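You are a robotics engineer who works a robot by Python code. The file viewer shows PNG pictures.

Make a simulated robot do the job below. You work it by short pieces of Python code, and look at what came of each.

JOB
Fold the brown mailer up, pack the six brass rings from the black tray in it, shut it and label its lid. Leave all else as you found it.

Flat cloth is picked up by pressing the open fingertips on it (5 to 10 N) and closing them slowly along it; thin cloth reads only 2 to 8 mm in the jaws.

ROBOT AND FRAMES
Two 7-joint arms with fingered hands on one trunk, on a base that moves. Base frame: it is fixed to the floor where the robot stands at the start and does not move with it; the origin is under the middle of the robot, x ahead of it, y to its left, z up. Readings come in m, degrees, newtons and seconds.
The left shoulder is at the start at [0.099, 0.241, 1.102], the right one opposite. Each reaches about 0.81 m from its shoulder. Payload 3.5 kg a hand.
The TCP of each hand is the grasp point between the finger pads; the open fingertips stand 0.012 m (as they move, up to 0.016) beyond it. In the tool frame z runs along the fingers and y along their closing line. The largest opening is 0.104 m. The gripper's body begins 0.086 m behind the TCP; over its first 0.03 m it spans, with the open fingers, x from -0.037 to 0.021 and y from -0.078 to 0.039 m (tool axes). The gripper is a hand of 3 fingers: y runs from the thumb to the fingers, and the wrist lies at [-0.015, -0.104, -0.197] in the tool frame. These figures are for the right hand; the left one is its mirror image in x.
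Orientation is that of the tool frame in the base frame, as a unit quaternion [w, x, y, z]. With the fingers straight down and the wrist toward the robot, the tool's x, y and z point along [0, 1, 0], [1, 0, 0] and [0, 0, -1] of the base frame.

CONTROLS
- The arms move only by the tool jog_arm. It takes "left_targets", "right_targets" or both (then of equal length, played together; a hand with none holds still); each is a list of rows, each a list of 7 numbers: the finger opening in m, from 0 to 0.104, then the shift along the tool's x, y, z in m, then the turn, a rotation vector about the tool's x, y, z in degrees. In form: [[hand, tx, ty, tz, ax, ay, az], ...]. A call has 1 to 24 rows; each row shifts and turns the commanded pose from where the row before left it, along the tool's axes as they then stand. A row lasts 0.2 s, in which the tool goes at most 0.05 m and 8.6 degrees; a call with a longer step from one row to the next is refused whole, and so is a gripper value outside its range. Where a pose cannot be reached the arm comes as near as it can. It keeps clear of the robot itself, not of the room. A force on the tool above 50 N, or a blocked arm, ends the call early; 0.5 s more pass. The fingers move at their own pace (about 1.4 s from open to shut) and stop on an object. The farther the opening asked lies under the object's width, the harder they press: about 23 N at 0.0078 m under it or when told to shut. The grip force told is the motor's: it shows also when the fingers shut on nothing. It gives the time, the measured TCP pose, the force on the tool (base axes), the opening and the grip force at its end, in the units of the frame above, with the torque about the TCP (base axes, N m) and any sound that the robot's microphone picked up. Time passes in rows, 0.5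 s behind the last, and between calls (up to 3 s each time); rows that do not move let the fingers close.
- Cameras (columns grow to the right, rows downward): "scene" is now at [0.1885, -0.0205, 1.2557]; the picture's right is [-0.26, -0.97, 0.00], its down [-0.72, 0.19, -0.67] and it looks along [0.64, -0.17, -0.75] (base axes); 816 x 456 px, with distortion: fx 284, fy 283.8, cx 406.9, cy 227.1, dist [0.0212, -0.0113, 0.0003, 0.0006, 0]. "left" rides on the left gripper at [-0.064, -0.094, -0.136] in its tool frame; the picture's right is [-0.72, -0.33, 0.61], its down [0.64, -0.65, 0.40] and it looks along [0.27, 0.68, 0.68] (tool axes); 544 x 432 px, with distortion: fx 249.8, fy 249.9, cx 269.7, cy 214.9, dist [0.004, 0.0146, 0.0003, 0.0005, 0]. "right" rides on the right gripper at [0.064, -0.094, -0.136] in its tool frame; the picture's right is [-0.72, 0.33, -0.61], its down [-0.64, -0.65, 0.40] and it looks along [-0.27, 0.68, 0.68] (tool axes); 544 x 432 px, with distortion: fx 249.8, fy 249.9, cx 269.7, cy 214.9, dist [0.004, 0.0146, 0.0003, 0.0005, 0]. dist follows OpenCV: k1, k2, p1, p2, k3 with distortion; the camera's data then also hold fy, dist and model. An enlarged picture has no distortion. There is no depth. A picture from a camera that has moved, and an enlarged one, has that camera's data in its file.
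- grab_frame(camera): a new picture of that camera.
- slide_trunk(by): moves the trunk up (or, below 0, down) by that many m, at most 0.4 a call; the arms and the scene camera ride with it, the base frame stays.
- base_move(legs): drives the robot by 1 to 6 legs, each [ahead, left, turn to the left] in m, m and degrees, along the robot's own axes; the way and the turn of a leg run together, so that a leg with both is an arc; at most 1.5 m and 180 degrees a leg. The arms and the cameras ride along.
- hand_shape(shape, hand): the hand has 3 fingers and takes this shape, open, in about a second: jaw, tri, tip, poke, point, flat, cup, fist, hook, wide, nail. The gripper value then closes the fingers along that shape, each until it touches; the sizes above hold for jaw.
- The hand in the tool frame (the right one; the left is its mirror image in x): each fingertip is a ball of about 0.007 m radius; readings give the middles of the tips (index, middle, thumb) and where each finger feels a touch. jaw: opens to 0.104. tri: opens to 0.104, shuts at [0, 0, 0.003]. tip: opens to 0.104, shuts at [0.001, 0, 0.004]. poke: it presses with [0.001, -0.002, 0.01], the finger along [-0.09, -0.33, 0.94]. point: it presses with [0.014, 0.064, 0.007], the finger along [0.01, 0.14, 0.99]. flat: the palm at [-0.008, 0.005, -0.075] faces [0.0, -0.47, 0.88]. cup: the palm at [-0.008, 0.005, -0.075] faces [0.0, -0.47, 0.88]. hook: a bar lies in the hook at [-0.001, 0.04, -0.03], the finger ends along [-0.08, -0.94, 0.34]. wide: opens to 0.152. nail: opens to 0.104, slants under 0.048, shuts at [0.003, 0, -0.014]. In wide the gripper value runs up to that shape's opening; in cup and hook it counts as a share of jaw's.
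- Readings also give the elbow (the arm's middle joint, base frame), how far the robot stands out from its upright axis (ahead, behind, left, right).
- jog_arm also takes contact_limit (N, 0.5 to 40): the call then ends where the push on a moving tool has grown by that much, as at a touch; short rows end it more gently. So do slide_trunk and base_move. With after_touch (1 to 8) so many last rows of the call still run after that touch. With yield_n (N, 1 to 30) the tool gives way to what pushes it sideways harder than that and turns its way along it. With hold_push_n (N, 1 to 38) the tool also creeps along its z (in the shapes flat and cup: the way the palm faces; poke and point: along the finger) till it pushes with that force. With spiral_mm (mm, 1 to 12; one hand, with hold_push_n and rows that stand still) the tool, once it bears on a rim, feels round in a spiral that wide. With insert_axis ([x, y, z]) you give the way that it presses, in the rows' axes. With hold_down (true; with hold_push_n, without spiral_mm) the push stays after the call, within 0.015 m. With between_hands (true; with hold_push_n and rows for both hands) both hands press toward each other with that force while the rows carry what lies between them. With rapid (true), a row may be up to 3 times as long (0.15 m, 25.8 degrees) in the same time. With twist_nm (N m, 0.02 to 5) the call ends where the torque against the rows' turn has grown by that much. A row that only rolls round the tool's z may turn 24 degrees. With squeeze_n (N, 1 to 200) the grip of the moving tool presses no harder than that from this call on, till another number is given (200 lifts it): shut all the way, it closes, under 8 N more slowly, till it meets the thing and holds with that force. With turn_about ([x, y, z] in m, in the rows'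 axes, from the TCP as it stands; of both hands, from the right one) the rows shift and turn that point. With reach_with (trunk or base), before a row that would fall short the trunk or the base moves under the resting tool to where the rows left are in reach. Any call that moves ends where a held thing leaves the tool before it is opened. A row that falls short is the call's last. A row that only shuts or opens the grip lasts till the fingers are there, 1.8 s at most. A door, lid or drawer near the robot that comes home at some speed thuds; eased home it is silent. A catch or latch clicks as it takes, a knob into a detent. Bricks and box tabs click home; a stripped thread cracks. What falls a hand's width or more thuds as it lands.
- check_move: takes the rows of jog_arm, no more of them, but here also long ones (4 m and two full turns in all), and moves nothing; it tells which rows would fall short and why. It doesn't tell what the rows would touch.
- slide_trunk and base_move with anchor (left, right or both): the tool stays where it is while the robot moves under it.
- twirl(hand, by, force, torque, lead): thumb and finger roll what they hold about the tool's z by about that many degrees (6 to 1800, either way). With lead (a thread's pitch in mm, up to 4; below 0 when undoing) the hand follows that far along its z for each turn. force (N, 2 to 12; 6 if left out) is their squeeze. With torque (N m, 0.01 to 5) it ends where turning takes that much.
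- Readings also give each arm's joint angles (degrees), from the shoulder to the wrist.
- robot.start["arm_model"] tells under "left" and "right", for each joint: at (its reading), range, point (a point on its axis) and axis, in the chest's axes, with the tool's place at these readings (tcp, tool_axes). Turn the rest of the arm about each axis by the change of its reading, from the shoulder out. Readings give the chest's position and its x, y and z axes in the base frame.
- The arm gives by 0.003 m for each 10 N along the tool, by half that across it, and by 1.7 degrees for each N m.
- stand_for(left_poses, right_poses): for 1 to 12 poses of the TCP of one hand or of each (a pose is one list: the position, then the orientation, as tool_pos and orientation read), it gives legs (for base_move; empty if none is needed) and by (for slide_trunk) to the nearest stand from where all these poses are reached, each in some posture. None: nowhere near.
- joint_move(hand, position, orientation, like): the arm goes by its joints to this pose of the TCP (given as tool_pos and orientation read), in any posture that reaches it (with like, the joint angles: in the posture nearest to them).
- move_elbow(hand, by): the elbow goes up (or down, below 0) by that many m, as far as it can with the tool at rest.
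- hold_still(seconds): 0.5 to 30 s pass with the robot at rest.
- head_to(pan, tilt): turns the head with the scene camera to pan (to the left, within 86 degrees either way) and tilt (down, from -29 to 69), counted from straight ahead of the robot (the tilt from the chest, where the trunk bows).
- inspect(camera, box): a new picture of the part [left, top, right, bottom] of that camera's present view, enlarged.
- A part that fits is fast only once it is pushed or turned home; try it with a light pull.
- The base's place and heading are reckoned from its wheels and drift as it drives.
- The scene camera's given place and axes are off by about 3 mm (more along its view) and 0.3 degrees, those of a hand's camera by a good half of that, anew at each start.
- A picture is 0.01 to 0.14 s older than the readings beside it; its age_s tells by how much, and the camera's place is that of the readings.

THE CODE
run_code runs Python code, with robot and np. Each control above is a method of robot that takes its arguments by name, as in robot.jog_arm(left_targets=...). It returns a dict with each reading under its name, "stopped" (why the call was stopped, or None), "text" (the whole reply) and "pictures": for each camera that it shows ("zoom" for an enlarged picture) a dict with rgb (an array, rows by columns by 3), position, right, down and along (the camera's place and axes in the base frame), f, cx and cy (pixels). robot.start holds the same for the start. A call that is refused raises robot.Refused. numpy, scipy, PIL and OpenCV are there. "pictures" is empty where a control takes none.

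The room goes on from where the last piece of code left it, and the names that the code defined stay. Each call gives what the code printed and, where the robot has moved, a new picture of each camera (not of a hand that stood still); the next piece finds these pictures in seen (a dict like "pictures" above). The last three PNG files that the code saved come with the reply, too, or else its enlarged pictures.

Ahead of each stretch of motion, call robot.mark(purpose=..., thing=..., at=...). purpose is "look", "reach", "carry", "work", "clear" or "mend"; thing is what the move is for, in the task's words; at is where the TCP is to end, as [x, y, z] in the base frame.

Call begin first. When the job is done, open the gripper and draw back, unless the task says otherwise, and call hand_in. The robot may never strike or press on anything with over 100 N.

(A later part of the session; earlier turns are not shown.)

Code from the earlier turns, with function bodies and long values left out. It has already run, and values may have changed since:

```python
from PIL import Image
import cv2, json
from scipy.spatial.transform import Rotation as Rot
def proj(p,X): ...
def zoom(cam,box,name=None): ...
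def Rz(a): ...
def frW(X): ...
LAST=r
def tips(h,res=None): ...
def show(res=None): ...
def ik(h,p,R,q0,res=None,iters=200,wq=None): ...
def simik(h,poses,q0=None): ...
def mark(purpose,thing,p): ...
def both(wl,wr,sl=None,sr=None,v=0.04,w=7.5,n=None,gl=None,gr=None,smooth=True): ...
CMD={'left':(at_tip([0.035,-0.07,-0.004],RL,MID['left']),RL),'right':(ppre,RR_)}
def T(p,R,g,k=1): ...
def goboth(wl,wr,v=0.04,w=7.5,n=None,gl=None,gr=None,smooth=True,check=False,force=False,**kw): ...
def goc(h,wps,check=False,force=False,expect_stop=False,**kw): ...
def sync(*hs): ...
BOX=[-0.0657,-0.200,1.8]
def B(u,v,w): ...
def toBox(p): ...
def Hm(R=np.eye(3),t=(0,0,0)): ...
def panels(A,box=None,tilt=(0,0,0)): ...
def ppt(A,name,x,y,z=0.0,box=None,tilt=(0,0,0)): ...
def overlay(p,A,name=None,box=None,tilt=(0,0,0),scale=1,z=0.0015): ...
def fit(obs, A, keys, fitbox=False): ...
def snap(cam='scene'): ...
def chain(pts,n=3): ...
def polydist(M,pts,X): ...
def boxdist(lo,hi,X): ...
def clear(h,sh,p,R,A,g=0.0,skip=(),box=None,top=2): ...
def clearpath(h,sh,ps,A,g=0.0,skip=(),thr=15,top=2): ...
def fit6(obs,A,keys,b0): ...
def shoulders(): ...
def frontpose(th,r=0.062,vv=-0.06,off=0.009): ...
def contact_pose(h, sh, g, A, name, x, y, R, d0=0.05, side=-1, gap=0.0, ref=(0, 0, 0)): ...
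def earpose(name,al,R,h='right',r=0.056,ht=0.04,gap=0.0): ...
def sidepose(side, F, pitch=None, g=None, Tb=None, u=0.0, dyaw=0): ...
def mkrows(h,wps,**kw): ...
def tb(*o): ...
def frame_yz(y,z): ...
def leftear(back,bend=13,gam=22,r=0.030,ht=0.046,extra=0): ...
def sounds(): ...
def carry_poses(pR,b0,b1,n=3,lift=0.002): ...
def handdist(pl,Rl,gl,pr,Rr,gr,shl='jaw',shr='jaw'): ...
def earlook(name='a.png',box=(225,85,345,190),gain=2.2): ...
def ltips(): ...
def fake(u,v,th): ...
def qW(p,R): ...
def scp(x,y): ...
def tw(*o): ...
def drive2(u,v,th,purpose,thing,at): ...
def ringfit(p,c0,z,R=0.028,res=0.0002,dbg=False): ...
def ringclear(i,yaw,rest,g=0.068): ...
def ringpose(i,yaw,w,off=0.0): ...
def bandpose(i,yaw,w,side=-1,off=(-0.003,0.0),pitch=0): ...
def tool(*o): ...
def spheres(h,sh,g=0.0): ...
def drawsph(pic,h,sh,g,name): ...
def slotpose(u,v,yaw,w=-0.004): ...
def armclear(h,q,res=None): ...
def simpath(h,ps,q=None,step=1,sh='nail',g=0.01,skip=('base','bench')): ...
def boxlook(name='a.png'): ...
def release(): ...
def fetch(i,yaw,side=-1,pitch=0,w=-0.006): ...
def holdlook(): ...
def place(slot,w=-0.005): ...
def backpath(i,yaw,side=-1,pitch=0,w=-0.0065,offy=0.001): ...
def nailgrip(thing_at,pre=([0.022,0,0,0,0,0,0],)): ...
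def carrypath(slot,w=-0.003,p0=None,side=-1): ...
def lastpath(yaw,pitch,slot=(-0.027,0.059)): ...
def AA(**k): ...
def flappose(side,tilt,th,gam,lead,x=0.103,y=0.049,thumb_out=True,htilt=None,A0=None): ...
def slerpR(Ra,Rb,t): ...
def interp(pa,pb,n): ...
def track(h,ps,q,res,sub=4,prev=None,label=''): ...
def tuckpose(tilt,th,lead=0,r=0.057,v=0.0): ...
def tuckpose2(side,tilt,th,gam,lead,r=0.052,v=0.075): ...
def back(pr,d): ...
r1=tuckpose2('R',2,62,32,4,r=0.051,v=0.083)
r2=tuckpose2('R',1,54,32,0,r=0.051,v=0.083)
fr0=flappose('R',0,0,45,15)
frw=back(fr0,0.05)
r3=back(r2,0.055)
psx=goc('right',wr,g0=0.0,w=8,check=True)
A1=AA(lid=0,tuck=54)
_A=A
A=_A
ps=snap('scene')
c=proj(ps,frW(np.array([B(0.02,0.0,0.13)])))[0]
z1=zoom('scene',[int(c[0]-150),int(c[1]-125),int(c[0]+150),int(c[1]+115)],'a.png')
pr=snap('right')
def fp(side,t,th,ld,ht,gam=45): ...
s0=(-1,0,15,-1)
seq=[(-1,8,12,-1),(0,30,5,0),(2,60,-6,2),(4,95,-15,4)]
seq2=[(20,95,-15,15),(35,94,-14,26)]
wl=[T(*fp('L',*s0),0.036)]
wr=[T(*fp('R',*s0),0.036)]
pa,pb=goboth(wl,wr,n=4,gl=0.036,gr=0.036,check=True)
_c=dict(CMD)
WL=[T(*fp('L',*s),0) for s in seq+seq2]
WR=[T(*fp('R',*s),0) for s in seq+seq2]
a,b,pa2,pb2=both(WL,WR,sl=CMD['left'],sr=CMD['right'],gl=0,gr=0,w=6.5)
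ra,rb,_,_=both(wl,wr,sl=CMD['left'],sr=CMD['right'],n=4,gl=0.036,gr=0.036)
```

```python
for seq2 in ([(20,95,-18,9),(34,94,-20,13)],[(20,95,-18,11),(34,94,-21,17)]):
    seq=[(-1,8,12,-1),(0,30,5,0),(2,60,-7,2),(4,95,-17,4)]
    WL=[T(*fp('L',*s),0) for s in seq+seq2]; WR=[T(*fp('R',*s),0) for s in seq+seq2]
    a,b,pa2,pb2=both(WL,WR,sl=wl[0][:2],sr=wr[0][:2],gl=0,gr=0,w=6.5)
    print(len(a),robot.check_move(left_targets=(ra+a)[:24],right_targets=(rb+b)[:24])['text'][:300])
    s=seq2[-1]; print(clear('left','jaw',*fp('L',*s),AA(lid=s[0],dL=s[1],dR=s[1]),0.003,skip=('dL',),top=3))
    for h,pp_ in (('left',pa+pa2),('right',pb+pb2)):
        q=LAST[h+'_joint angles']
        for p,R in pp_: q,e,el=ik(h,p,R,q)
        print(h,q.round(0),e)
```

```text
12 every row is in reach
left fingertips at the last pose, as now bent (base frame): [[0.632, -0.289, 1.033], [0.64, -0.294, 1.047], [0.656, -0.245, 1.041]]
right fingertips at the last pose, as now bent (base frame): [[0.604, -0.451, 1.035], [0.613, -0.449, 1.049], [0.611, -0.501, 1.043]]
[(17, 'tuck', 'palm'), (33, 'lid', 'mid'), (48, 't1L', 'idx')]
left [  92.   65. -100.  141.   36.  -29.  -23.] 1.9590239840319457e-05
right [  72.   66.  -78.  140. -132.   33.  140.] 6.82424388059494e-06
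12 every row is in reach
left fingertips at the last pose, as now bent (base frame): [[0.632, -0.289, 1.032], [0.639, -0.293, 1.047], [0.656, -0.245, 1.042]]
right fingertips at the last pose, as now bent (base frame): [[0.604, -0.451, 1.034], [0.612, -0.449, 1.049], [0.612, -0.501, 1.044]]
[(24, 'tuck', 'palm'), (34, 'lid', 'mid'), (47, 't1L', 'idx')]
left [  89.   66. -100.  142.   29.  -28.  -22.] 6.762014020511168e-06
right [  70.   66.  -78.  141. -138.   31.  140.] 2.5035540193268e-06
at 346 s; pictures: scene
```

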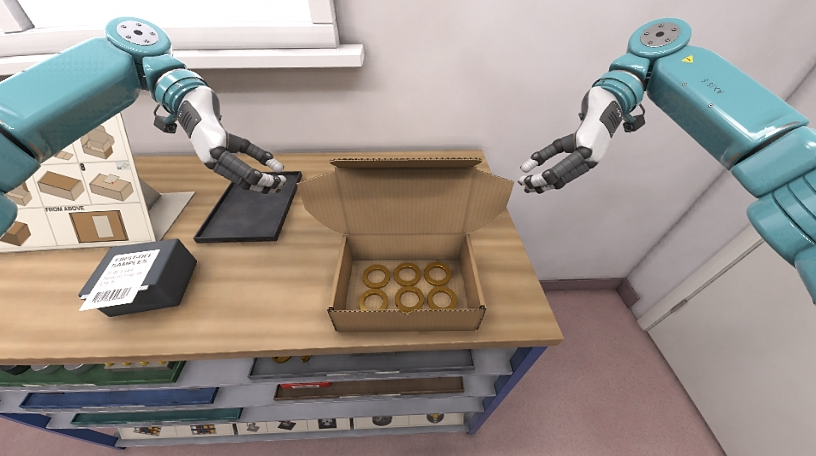

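```python
mark('reach','dust flaps of the mailer',wl[0][0])
res=goboth(wl,wr,n=4,gl=0.036,gr=0.036)
mark('work','dust flaps of the mailer',WL[3][0])
s1=(-1,4,13,-1)
res=goboth([T(*fp('L',*s1),0)],[T(*fp('R',*s1),0)],n=4,gl=0,gr=0,squeeze_n=14); show()
if min(LAST['left_finger_force'],LAST['right_finger_force'])>5:
    res=goboth(WL[1:4],WR[1:4],gl=0,gr=0,n=11); show()
A1=AA(lid=4,dL=95,dR=95)
ps=snap('scene'); c=proj(ps,frW(np.array([B(0.02,0.0,0.13)])))[0]
z1=zoom('scene',[int(c[0]-125),int(c[1]-95),int(c[0]+125),int(c[1]+105)],'a.png'); overlay(z1,A1,'c.png');
```

```text
t 348.6 stopped None []
left p [0.0602 0.1359 0.1808] ypr [-163.     2.7   44.5] F [-0.6 -0.1  0.5] w 0.0096 0.0 jaw q [93.0, 35.9, -81.9, 58.3, 141.4, -99.1, -148.1]
   tips [[0.0489, 0.1343, 0.1738], [0.0559, 0.124, 0.1861], [0.0732, 0.1375, 0.1783]] []
right p [ 0.0472 -0.1876  0.1814] ypr [159.1   2.9 -44.2] F [-0.1  0.3  0.7] w 0.0 3.5 jaw q [86.5, 32.8, -66.2, 56.0, -49.3, 105.5, 35.5]
   tips [[0.0412, -0.1867, 0.1739], [0.0433, -0.1743, 0.1862], [0.0583, -0.1889, 0.1777]] [('right_touch', [None, [-0.0113, 0.0023, 0.006], [0.0016, -0.0037, 0.0028]])]
at 349 s; pictures: scene, right, left, a.png, c.png
```

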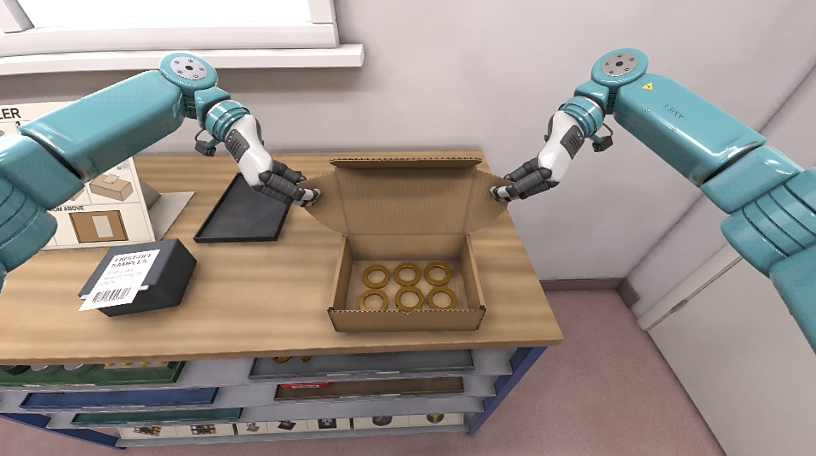

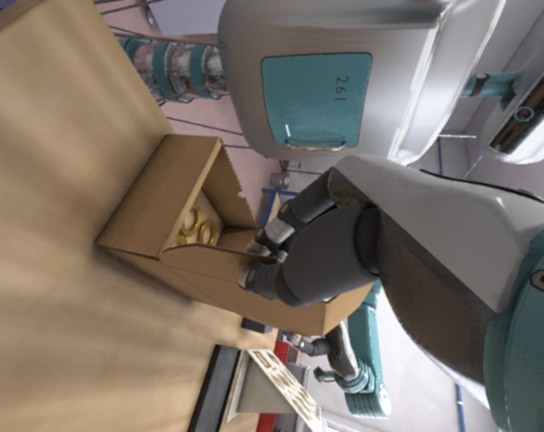

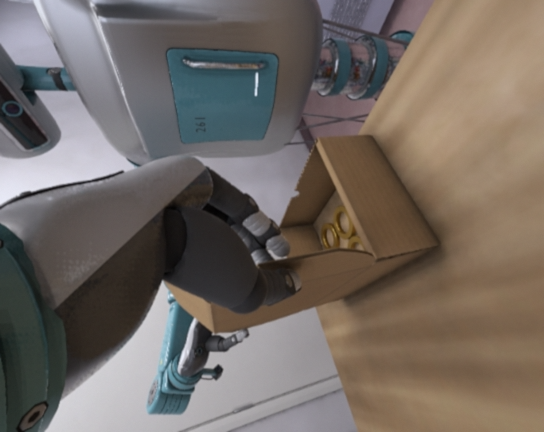

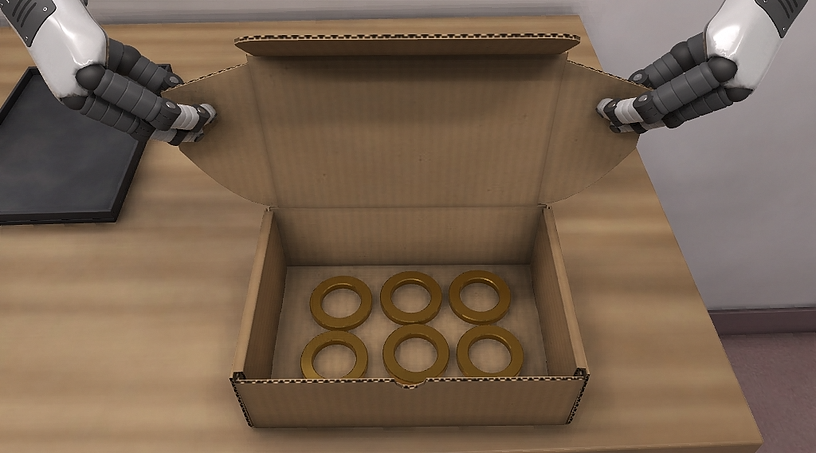

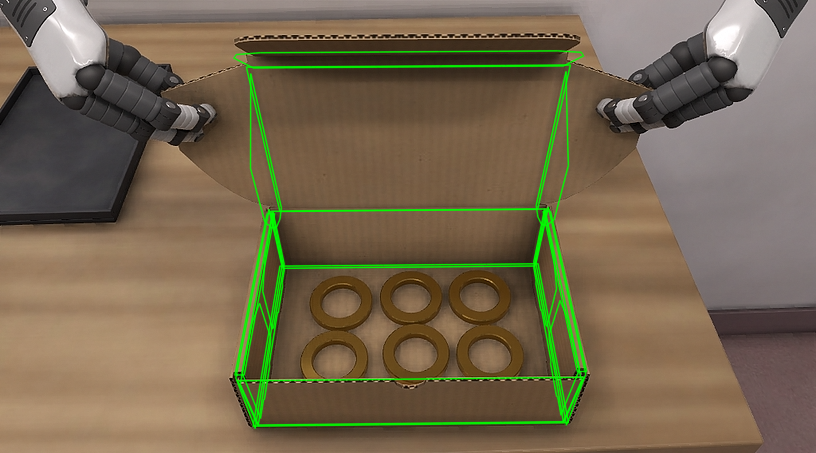

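```python
res=goboth(WL[:4],WR[:4],gl=0,gr=0,n=12); show()
ps=snap('scene'); z1=zoom('scene',[int(c[0]-125),int(c[1]-95),int(c[0]+125),int(c[1]+105)],'a.png'); overlay(z1,A1,'c.png');
```

```text
t 351.6 stopped None []
left p [0.0037 0.0816 0.1778] ypr [-104.5   -0.9   47.7] F [ 1.1  3.4 -0.8] w 0.0024 13.9 jaw q [98.4, 59.6, -93.4, 130.3, 68.4, -33.8, -35.8]
   tips [[0.0013, 0.078, 0.1729], [0.0114, 0.0772, 0.1833], [0.007, 0.0903, 0.1756]] [('left_touch', [[-0.0055, -0.0001, 0.0012], [0.0085, -0.0029, 0.0026], [-0.0001, -0.0055, 0.0029]])]
right p [-0.0065 -0.1294  0.1807] ypr [100.   -0.3 -48.2] F [-0.5 -2.9  0.2] w 0.0 14.6 jaw q [83.4, 59.3, -75.9, 129.9, -108.7, 40.5, 136.8]
   tips [[-0.0094, -0.1236, 0.1732], [0.001, -0.1239, 0.1857], [-0.0045, -0.1365, 0.1763]] [('right_touch', [[0.0078, 0.0011, 0.0031], [-0.0097, -0.0023, 0.0009], [0.0011, -0.0029, 0.0041]])]
at 352 s; pictures: scene, right, left, a.png, c.png
```

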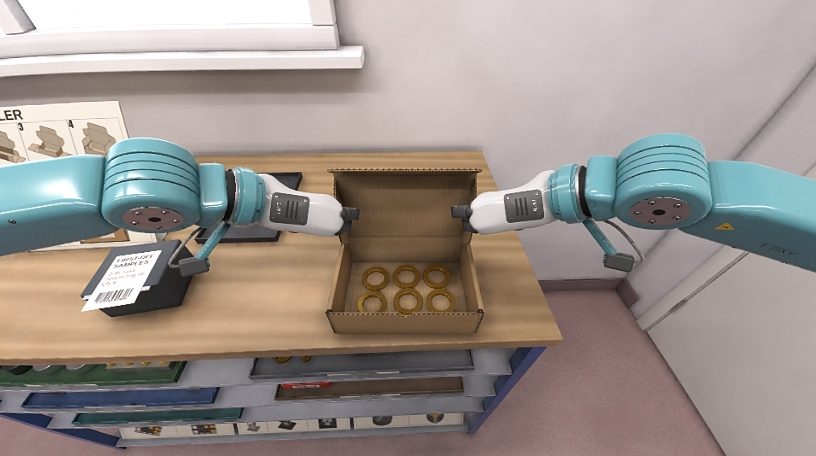

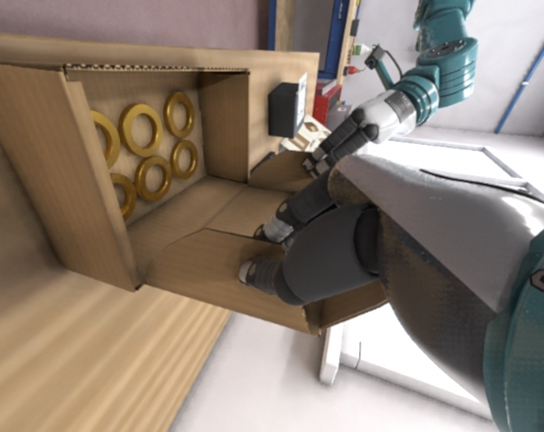

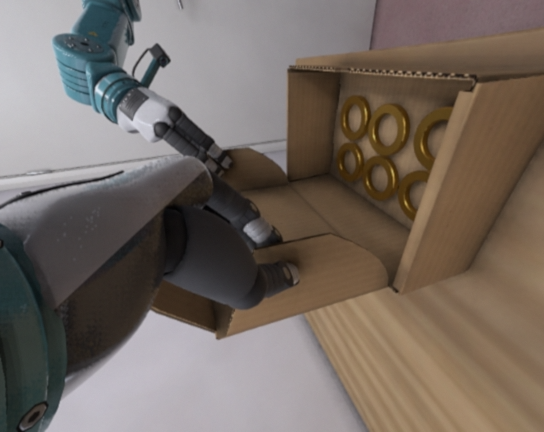

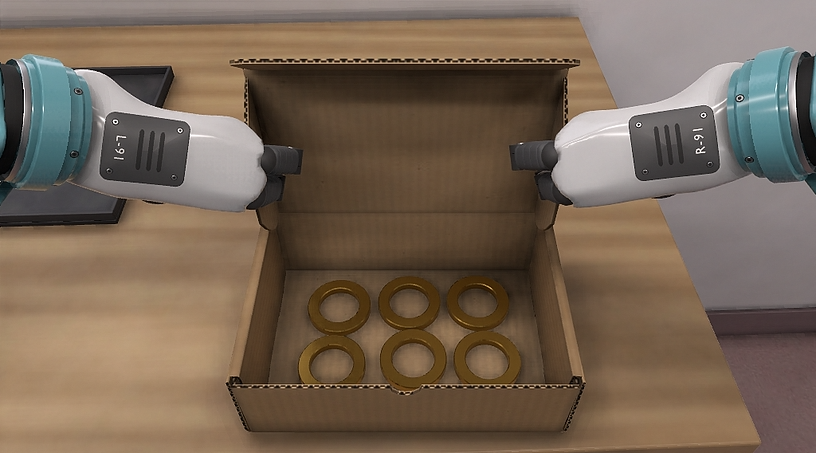

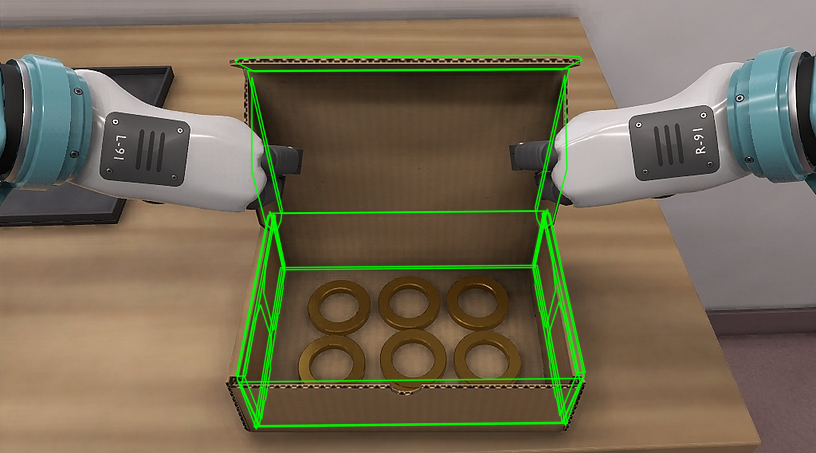

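```python
pl=snap('left'); pr=snap('right')
obs=[(z1,226,385,'sL',-0.08,0.078,-0.0015),(z1,245,432,'sL',-0.08,0.0,-0.0015),(z1,567,430,'sR',-0.08,0.0,-0.0015),(z1,585,384,'sR',-0.08,-0.078,-0.0015),(z1,404,386,'front',-0.077,0,0),
     (z1,246,72,'lid',0.1535,0.1115,0),(z1,568,72,'lid',0.1535,-0.1115,0),(pl,331,234,'dL',0.067,0.0685,0),(pr,205,229,'dR',0.067,-0.0685,0),(pl,397,291,'sL',0.0795,0.078,-0.0015),(pr,136,290,'sR',0.0795,-0.078,-0.0015),(pl,219,337,'lid',0.1535,0.1115,-0.0015),(pr,320,335,'lid',0.1535,-0.1115,-0.0015)]
A2,bx=fit(obs,A1,['lid','dL','dR'],fitbox=True)
_B=list(BOX); BOX[:]=bx
overlay(pl,A2,'l.png',scale=2); overlay(pr,A2,'r.png',scale=2); overlay(z1,A2,'c.png')
print([toBox(t).round(4) for t in tips('left')],[toBox(t).round(4) for t in tips('right')])
```

```text
{'lid': 3.8, 'dL': 93.8, 'dR': 93.2, 'u_mm': -28.8, 'v_mm': -20.4, 'ang': -2.8} res [0.9, -2.2, 2.1, 0.4, -0.8, 3.5, 0.5, -0.1, 2.1, 2.5, -0.6, -0.8, 0.4, -0.2, 0.7, -0.7, 0.0, 0.0, 2.1, 4.1, 0.8, 2.0, -2.3, 1.4, -1.5, -1.0]
[array([0.0252, 0.0997, 0.1739]), array([0.0353, 0.0995, 0.1843]), array([0.0303, 0.1123, 0.1766])] [array([ 0.0245, -0.1021,  0.1742]), array([ 0.0349, -0.1019,  0.1867]), array([ 0.03  , -0.1147,  0.1773])]
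at 352 s; pictures: l.png, r.png, c.png
```

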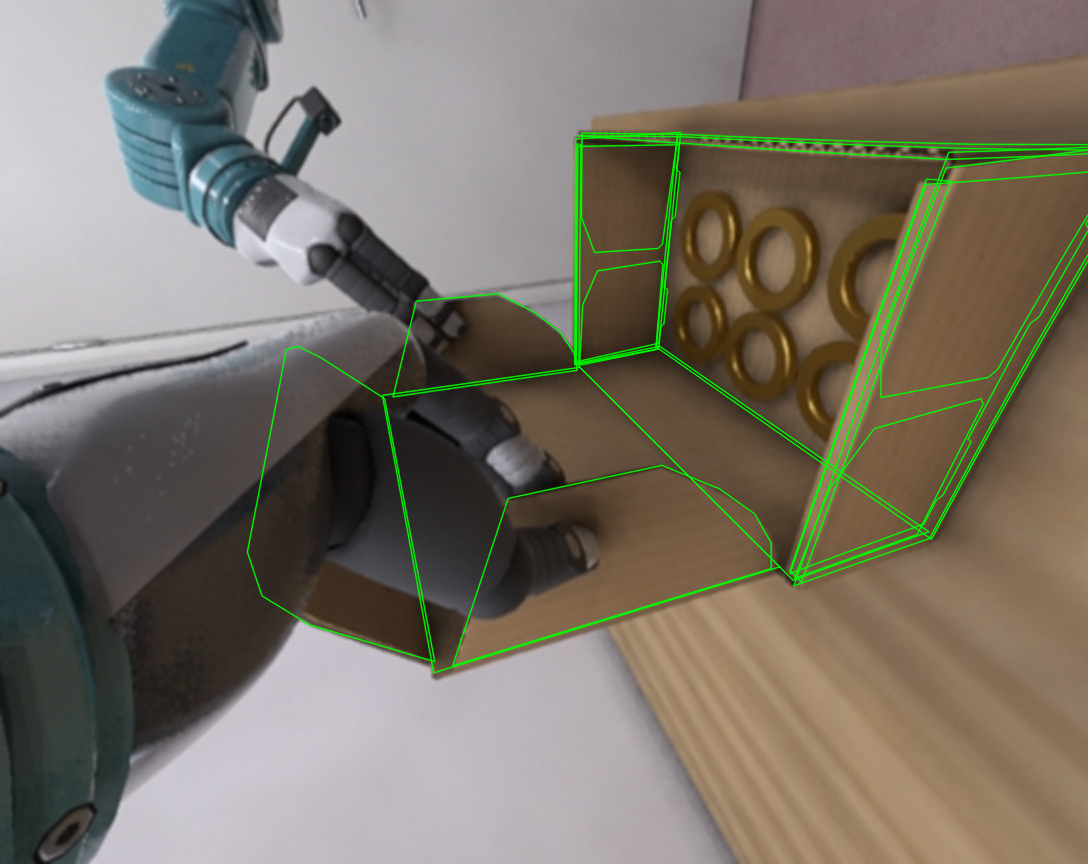

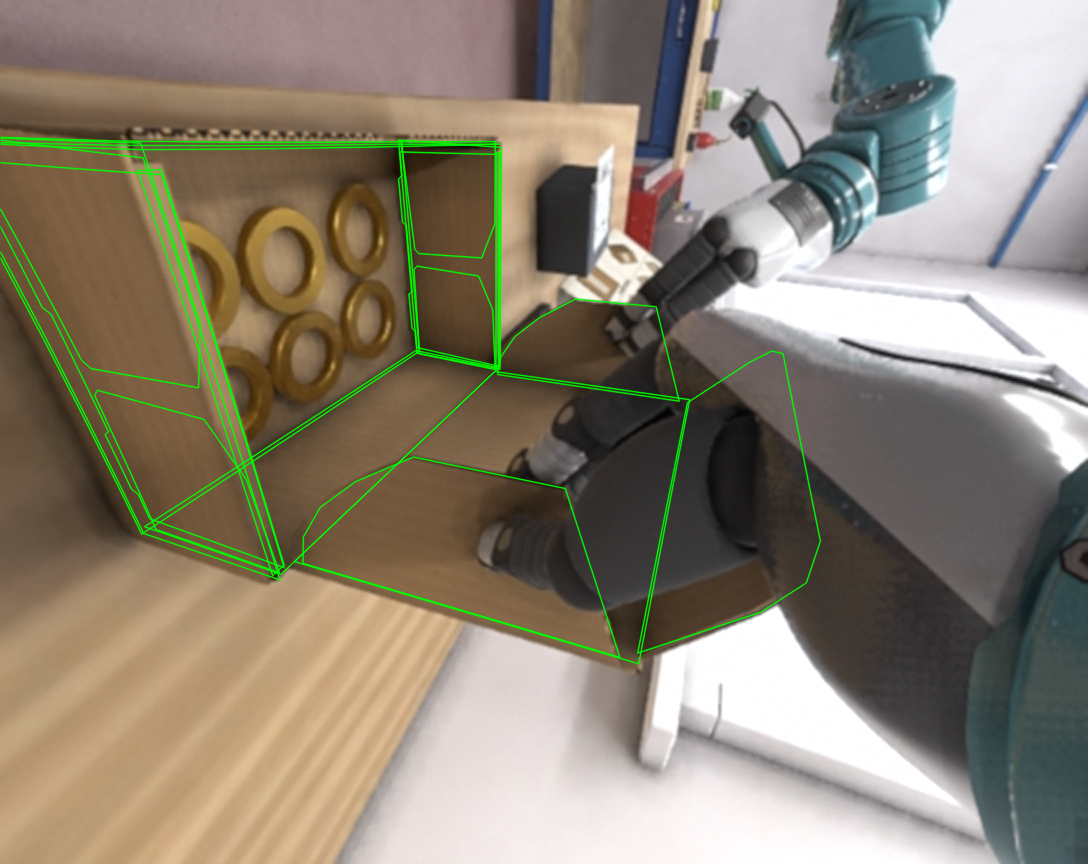

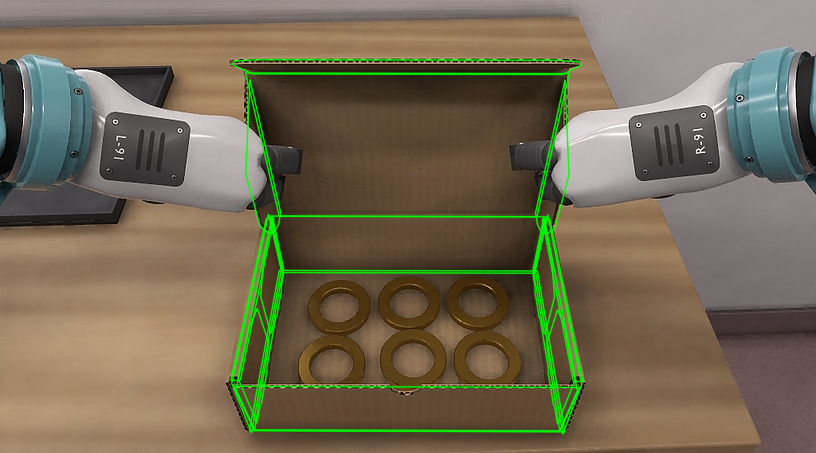

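```python
A=A2
Hh=ppt(A,'lid',0,0,0.0); ax=Rz(BOX[2])@np.array([0,-1,0.])
def tiltpose(h,dt,dh,dlag):
    p,R=CMD[h]; tip=p+R@np.array([0,-0.0025,0.0035]); s=1 if h=='left' else -1
    tip2=Hh+Rot.from_rotvec(ax*np.radians(dt)).apply(tip-Hh)
    R2=Rot.from_rotvec(ax*np.radians(dh)).as_matrix()@Rz(-s*dlag)@R
    return T(tip2-R2@np.array([0,-0.0025,0.0035]),R2,0)
wl=[tiltpose('left',*x) for x in ((10,4,1),(20,8,2.5),(31,12,4))]; wr=[tiltpose('right',*x) for x in ((10,4,1),(20,8,2.5),(31,12,4))]
print(toBox(wl[-1][0]),toBox(wr[-1][0]),clear('left','jaw',wl[-1][0],wl[-1][1],AA(lid=35),0.003,skip=('dL',),top=3))
pa,pb=goboth(wl,wr,gl=0,gr=0,n=6,check=True)
mark('work','lid of the mailer',wl[-1][0])
res=goboth(wl,wr,gl=0,gr=0,n=6); show()
A1=AA(lid=35); pl=snap('left'); pr=snap('right'); ps=snap('scene'); z1=zoom('scene',[int(c[0]-125),int(c[1]-70),int(c[0]+125),int(c[1]+110)],'a.png')
overlay(pl,A1,'l.png',scale=2); overlay(pr,A1,'r.png',scale=2);
```

```text
[-0.0193  0.1039  0.1375] [-0.0167 -0.1071  0.1391] [(16, 'tuck', 'palm'), (30, 'lid', 'mid'), (48, 't1L', 'idx')]
6 rows True
t 353.3 stopped None []
left p [-0.044   0.0831  0.1399] ypr [-113.5   -7.1   59.6] F [-0.4  4.2  5.9] w 0.0005 12.8 jaw q [81.0, 66.0, -91.3, 142.6, 31.6, -30.8, -24.9]
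   tips [[-0.0454, 0.0788, 0.1358], [-0.037, 0.0797, 0.146], [-0.0387, 0.0928, 0.139]] [('left_touch', [[-0.0045, 0.0011, 0.0016], [0.0091, -0.0043, 0.001], [0.0019, -0.0057, 0.0043]])]
right p [-0.0528 -0.1245  0.1424] ypr [109.6  -7.2 -59.6] F [-1.6 -4.3  1.5] w 0.0007 14.3 jaw q [68.0, 65.8, -76.0, 142.1, -138.4, 33.2, 142.7]
   tips [[-0.0526, -0.1175, 0.1372], [-0.0464, -0.1183, 0.1503], [-0.0497, -0.1315, 0.142]] [('right_touch', [[0.0055, 0.0027, 0.0027], [-0.0088, -0.0018, 0.0008], [-0.0016, -0.0028, 0.0041]])]
at 353 s; pictures: scene, right, left, a.png, l.png, r.png
```

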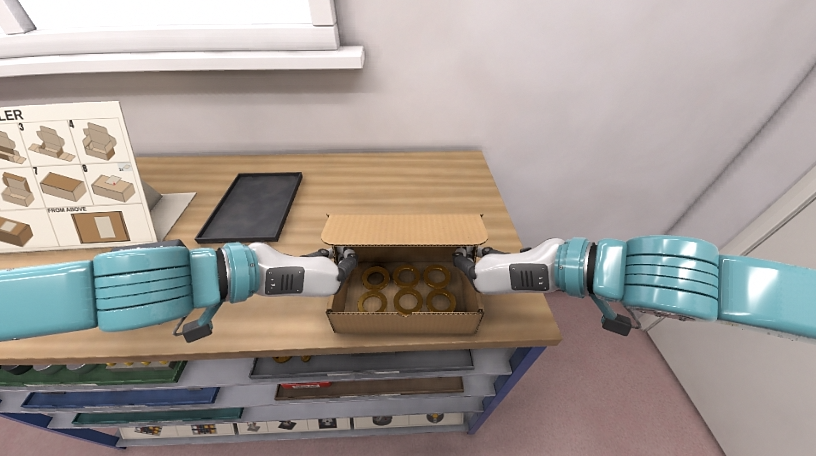

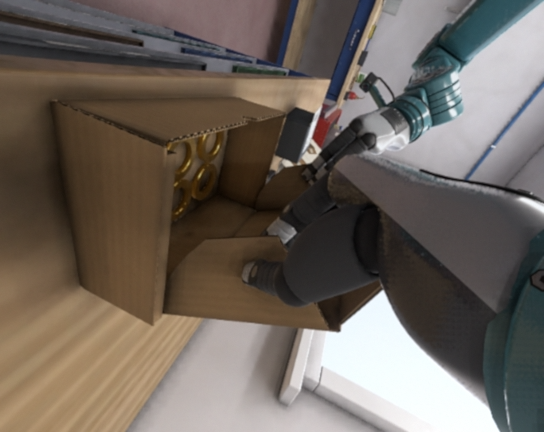

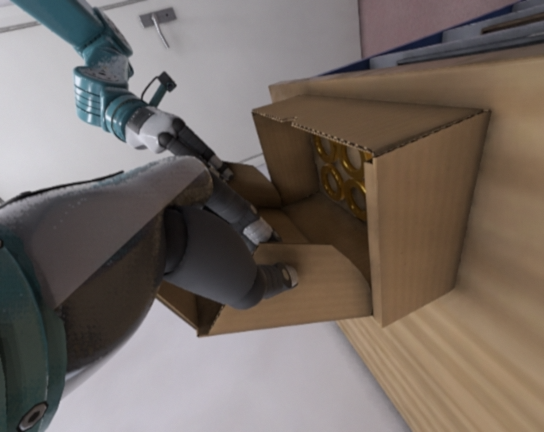

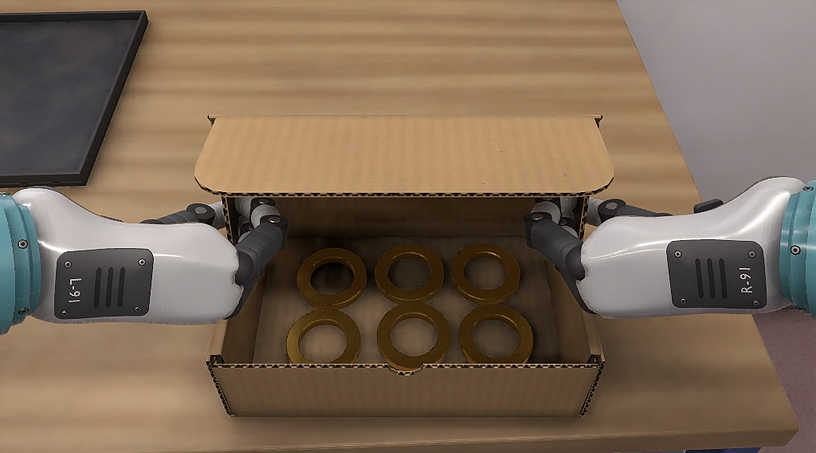

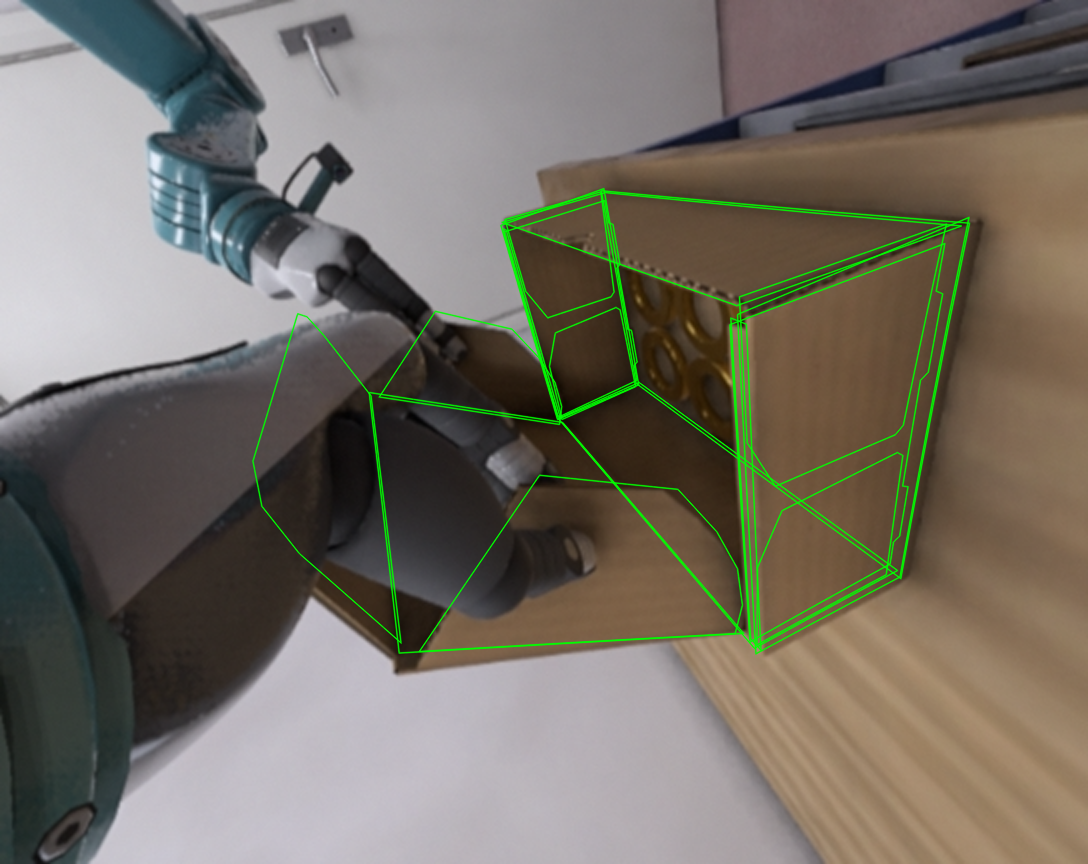

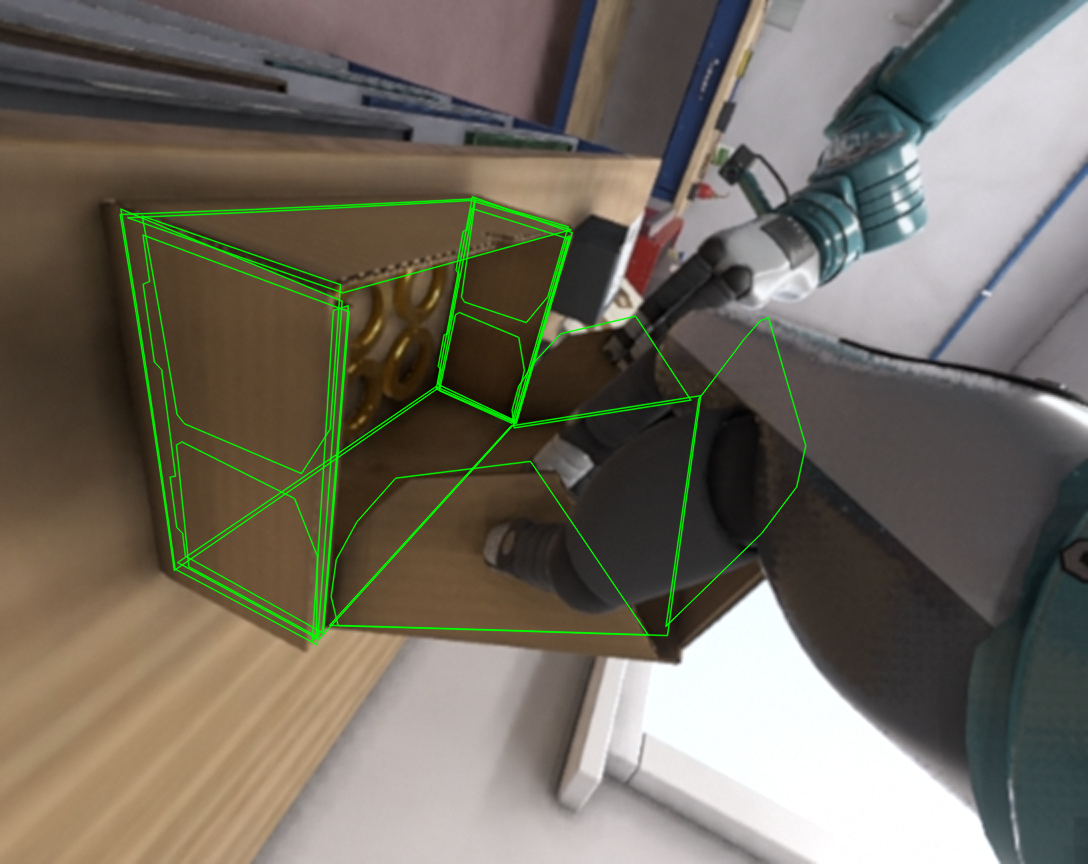

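```python
def bright(z,name,gain=1.6,f=1.5):
    im=np.asarray(z['rgb']).astype(float)/255; im=(np.clip(im*gain,0,1)**0.8*255).astype(np.uint8)
    Image.fromarray(cv2.resize(im,None,fx=f,fy=f,interpolation=cv2.INTER_CUBIC)).save(name)
za=zoom('left',[315,235,415,335]); bright(za,'l.png'); zb=zoom('right',[125,230,225,335]); bright(zb,'r.png')
zc=zoom('left',[215,140,315,225]); zd=zoom('right',[225,150,325,230])
im=np.hstack([np.asarray(zc['rgb']),np.asarray(zd['rgb'])]).astype(float)/255; Image.fromarray((np.clip(im*2.2,0,1)**0.8*255).astype(np.uint8)).save('a.png')
print(LAST['left_torque'],LAST['right_torque'])
```

```text
[-0.04, -0.11, 0.13] [-0.01, -0.09, -0.1]
at 353 s; pictures: l.png, r.png, a.png
```

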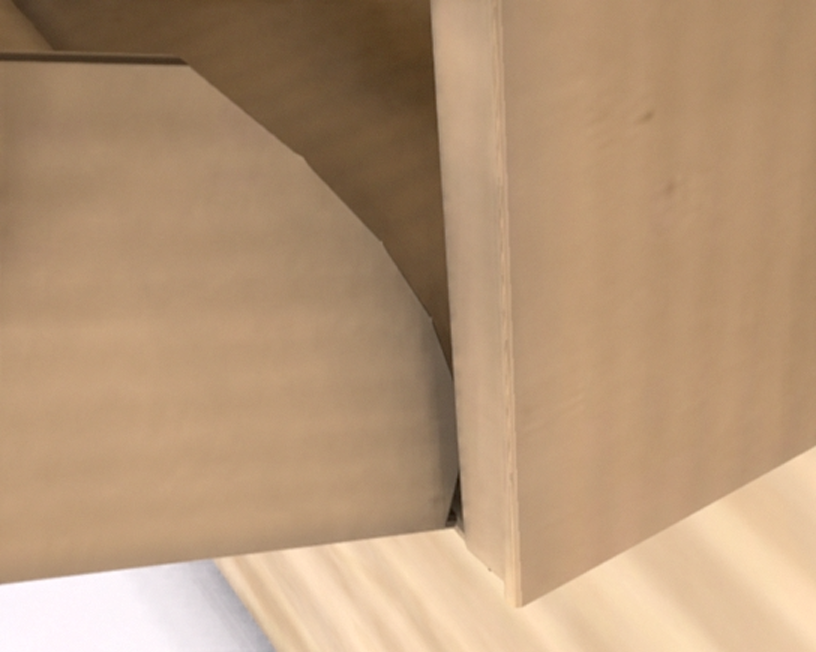

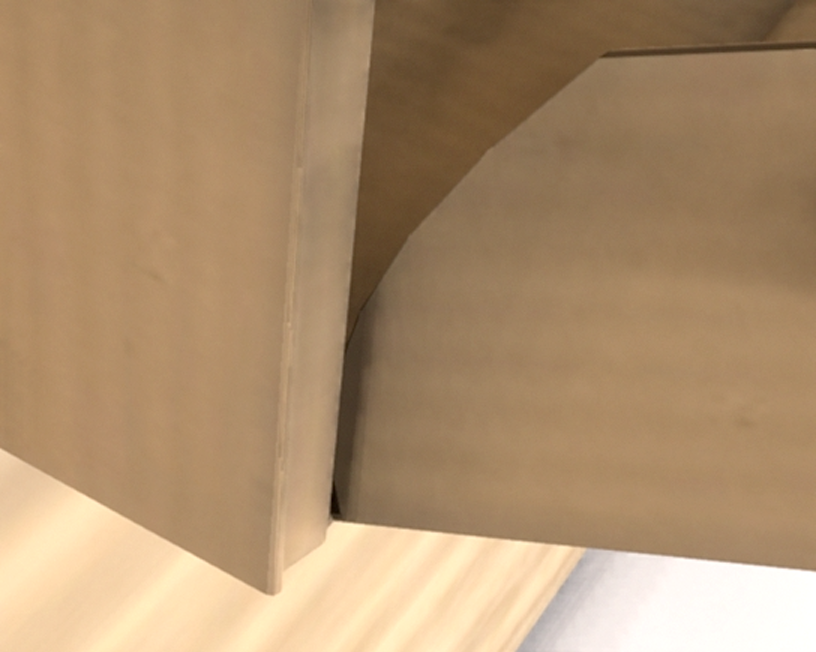

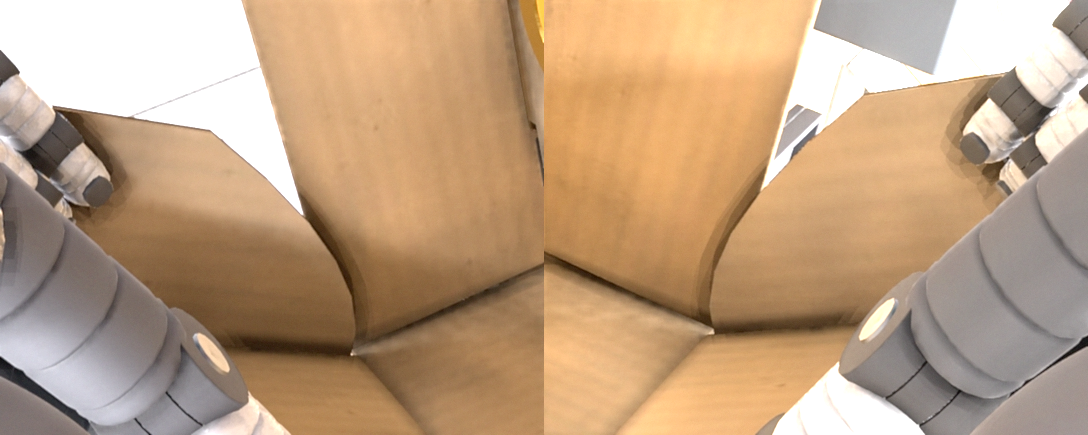

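```python
obs=[(z1,206,364,'sL',-0.08,0.078,-0.0015),(z1,229,416,'sL',-0.08,0.0,-0.0015),(z1,584,416,'sR',-0.08,0.0,-0.0015),(z1,605,363,'sR',-0.08,-0.078,-0.0015),(z1,404,365,'front',-0.077,0,0),
     (z1,209,118,'lid',0.1535,0.1115,0),(z1,602,117,'lid',0.1535,-0.1115,0),(z1,222,193,'tuck',0.072,0.086,0),(z1,588,193,'tuck',0.072,-0.086,0),
     (pl,331,244.5,'dL',0.067,0.0685,0),(pr,206,238.5,'dR',0.067,-0.0685,0),(pl,382,327,'sL',0.0795,0.078,-0.0015),(pr,153,325,'sR',0.0795,-0.078,-0.0015),(pl,198,336,'lid',0.1535,0.1115,-0.0015),(pr,340,331,'lid',0.1535,-0.1115,-0.0015)]
A2,bx=fit(obs,A1,['lid','dL','dR','tuck'],fitbox=True); A=A2; BOX[:]=bx
Hh=ppt(A,'lid',0,0,0.0); ax=Rz(BOX[2])@np.array([0,-1,0.])
for dt,dh,dl in [(20,4,3),(20,8,5),(20,10,8),(20,14,8)]:
    wl=[tiltpose('left',dt*f,dh*f,dl*f) for f in (0.5,1)]; wr=[tiltpose('right',dt*f,dh*f,dl*f) for f in (0.5,1)]
    print(dt,dh,dl,toBox(wl[-1][0]).round(3),clear('left','jaw',wl[-1][0],wl[-1][1],AA(lid=A['lid']+dt),0.003,skip=('dL',),top=3),clear('right','jaw',wr[-1][0],wr[-1][1],AA(lid=A['lid']+dt),0.003,skip=('dR',),top=3))
    pa,pb=goboth(wl,wr,gl=0,gr=0,n=5,check=True)
```

```text
{'lid': 31.9, 'dL': 97.8, 'dR': 98.5, 'tuck': 45.3, 'u_mm': -29.0, 'v_mm': -20.2, 'ang': -2.7} res [1.1, -1.5, 0.5, 1.7, -0.3, 2.0, 0.2, -0.1, 2.1, 3.4, 2.3, 2.1, -1.4, 3.4, 6.3, -1.1, -6.4, -0.9, -0.9, 1.3, 0.8, 1.3, -1.8, 2.3, 3.0, -0.6, -2.0, 2.3, -3.8, -1.2]
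20 4 3 [-0.034  0.104  0.101] [(1, 'tuck', 'palm'), (16, 't1L', 'thumb'), (16, 't2L', 'thumb')] [(0, 'tuck', 'palm'), (17, 't1R', 'idx'), (17, 't2R', 'idx')]
5 rows True
20 8 5 [-0.034  0.104  0.101] [(9, 'tuck', 'palm'), (16, 't1L', 'thumb'), (16, 't2L', 'thumb')] [(8, 'tuck', 'palm'), (16, 't1R', 'idx'), (16, 't2R', 'idx')]
5 rows True
20 10 8 [-0.034  0.104  0.101] [(14, 'tuck', 'palm'), (15, 'front', 'idx'), (16, 't1L', 'thumb')] [(13, 'tuck', 'palm'), (16, 't1R', 'idx'), (16, 't2R', 'idx')]
5 rows True
20 14 8 [-0.034  0.104  0.101] [(12, 'front', 'idx'), (16, 't1L', 'thumb'), (16, 't2L', 'thumb')] [(14, 'front', 'idx'), (15, 't1R', 'idx'), (15, 't2R', 'idx')]
5 rows True
at 353 s; pictures: scene
```

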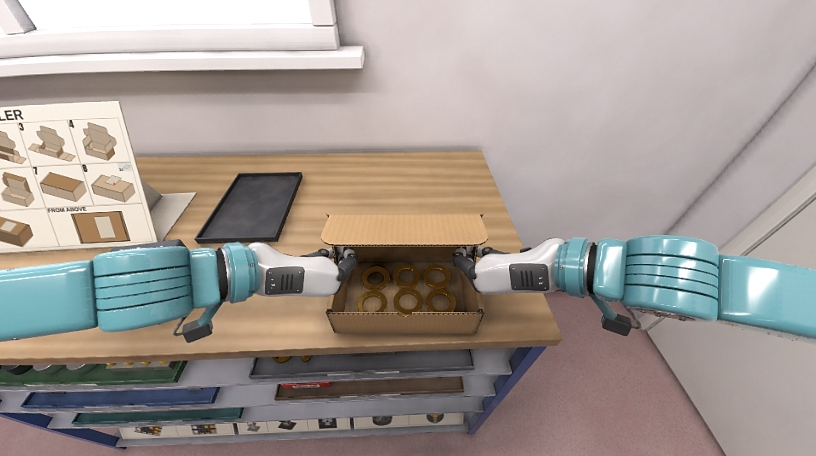

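```python
def sh_(w,d): return T(w[0]+Rz(BOX[2])@np.array([0,d,0]),w[1],0)
wl=[sh_(tiltpose('left',20*f,13*f,5*f),0.0015*f) for f in (0.5,1)]; wr=[sh_(tiltpose('right',20*f,13*f,5*f),-0.0015*f) for f in (0.5,1)]
print(clear('left','jaw',wl[-1][0],wl[-1][1],AA(lid=A['lid']+20),0.003,skip=('dL',),top=3))
mark('work','lid of the mailer',wl[-1][0])
res=goboth(wl,wr,gl=0,gr=0,n=5,squeeze_n=10); show()
A1=AA(lid=52,dL=95,dR=95); pl=snap('left'); pr=snap('right'); ps=snap('scene'); z1=zoom('scene',[int(c[0]-125),int(c[1]-50),int(c[0]+125),int(c[1]+110)],'a.png')
overlay(pl,A1,'l.png',scale=2); overlay(pr,A1,'r.png',scale=2);
```

```text
[(13, 'front', 'idx'), (16, 't1L', 'thumb'), (16, 't2L', 'thumb')]
t 354.9 stopped None []
left p [-0.0593  0.0866  0.101 ] ypr [-133.4  -23.4   70.6] F [-2.3  4.1  3.2] w 0.0019 10.3 jaw q [59.0, 68.8, -86.1, 141.6, -1.7, -21.8, -21.5]
   tips [[-0.06, 0.0828, 0.0931], [-0.0546, 0.0827, 0.1105], [-0.0522, 0.0959, 0.1012]] [('left_touch', [[-0.0078, 0.0016, 0.0021], [0.0094, -0.0038, 0.001], [0.0024, -0.0061, 0.0034]])]
right p [-0.0695 -0.1275  0.1042] ypr [130.4 -24.4 -70.4] F [-1.5 -4.1  0.4] w 0.0008 10.5 jaw q [45.7, 68.2, -70.3, 141.6, -164.3, 21.6, 139.2]
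   tips [[-0.0692, -0.1218, 0.0973], [-0.0656, -0.1207, 0.1131], [-0.0648, -0.1345, 0.1042]] [('right_touch', [[0.0057, 0.0021, 0.003], [-0.009, -0.002, 0.0009], [-0.0019, -0.0041, 0.0037]])]
at 355 s; pictures: scene, right, left, a.png, l.png, r.png
```

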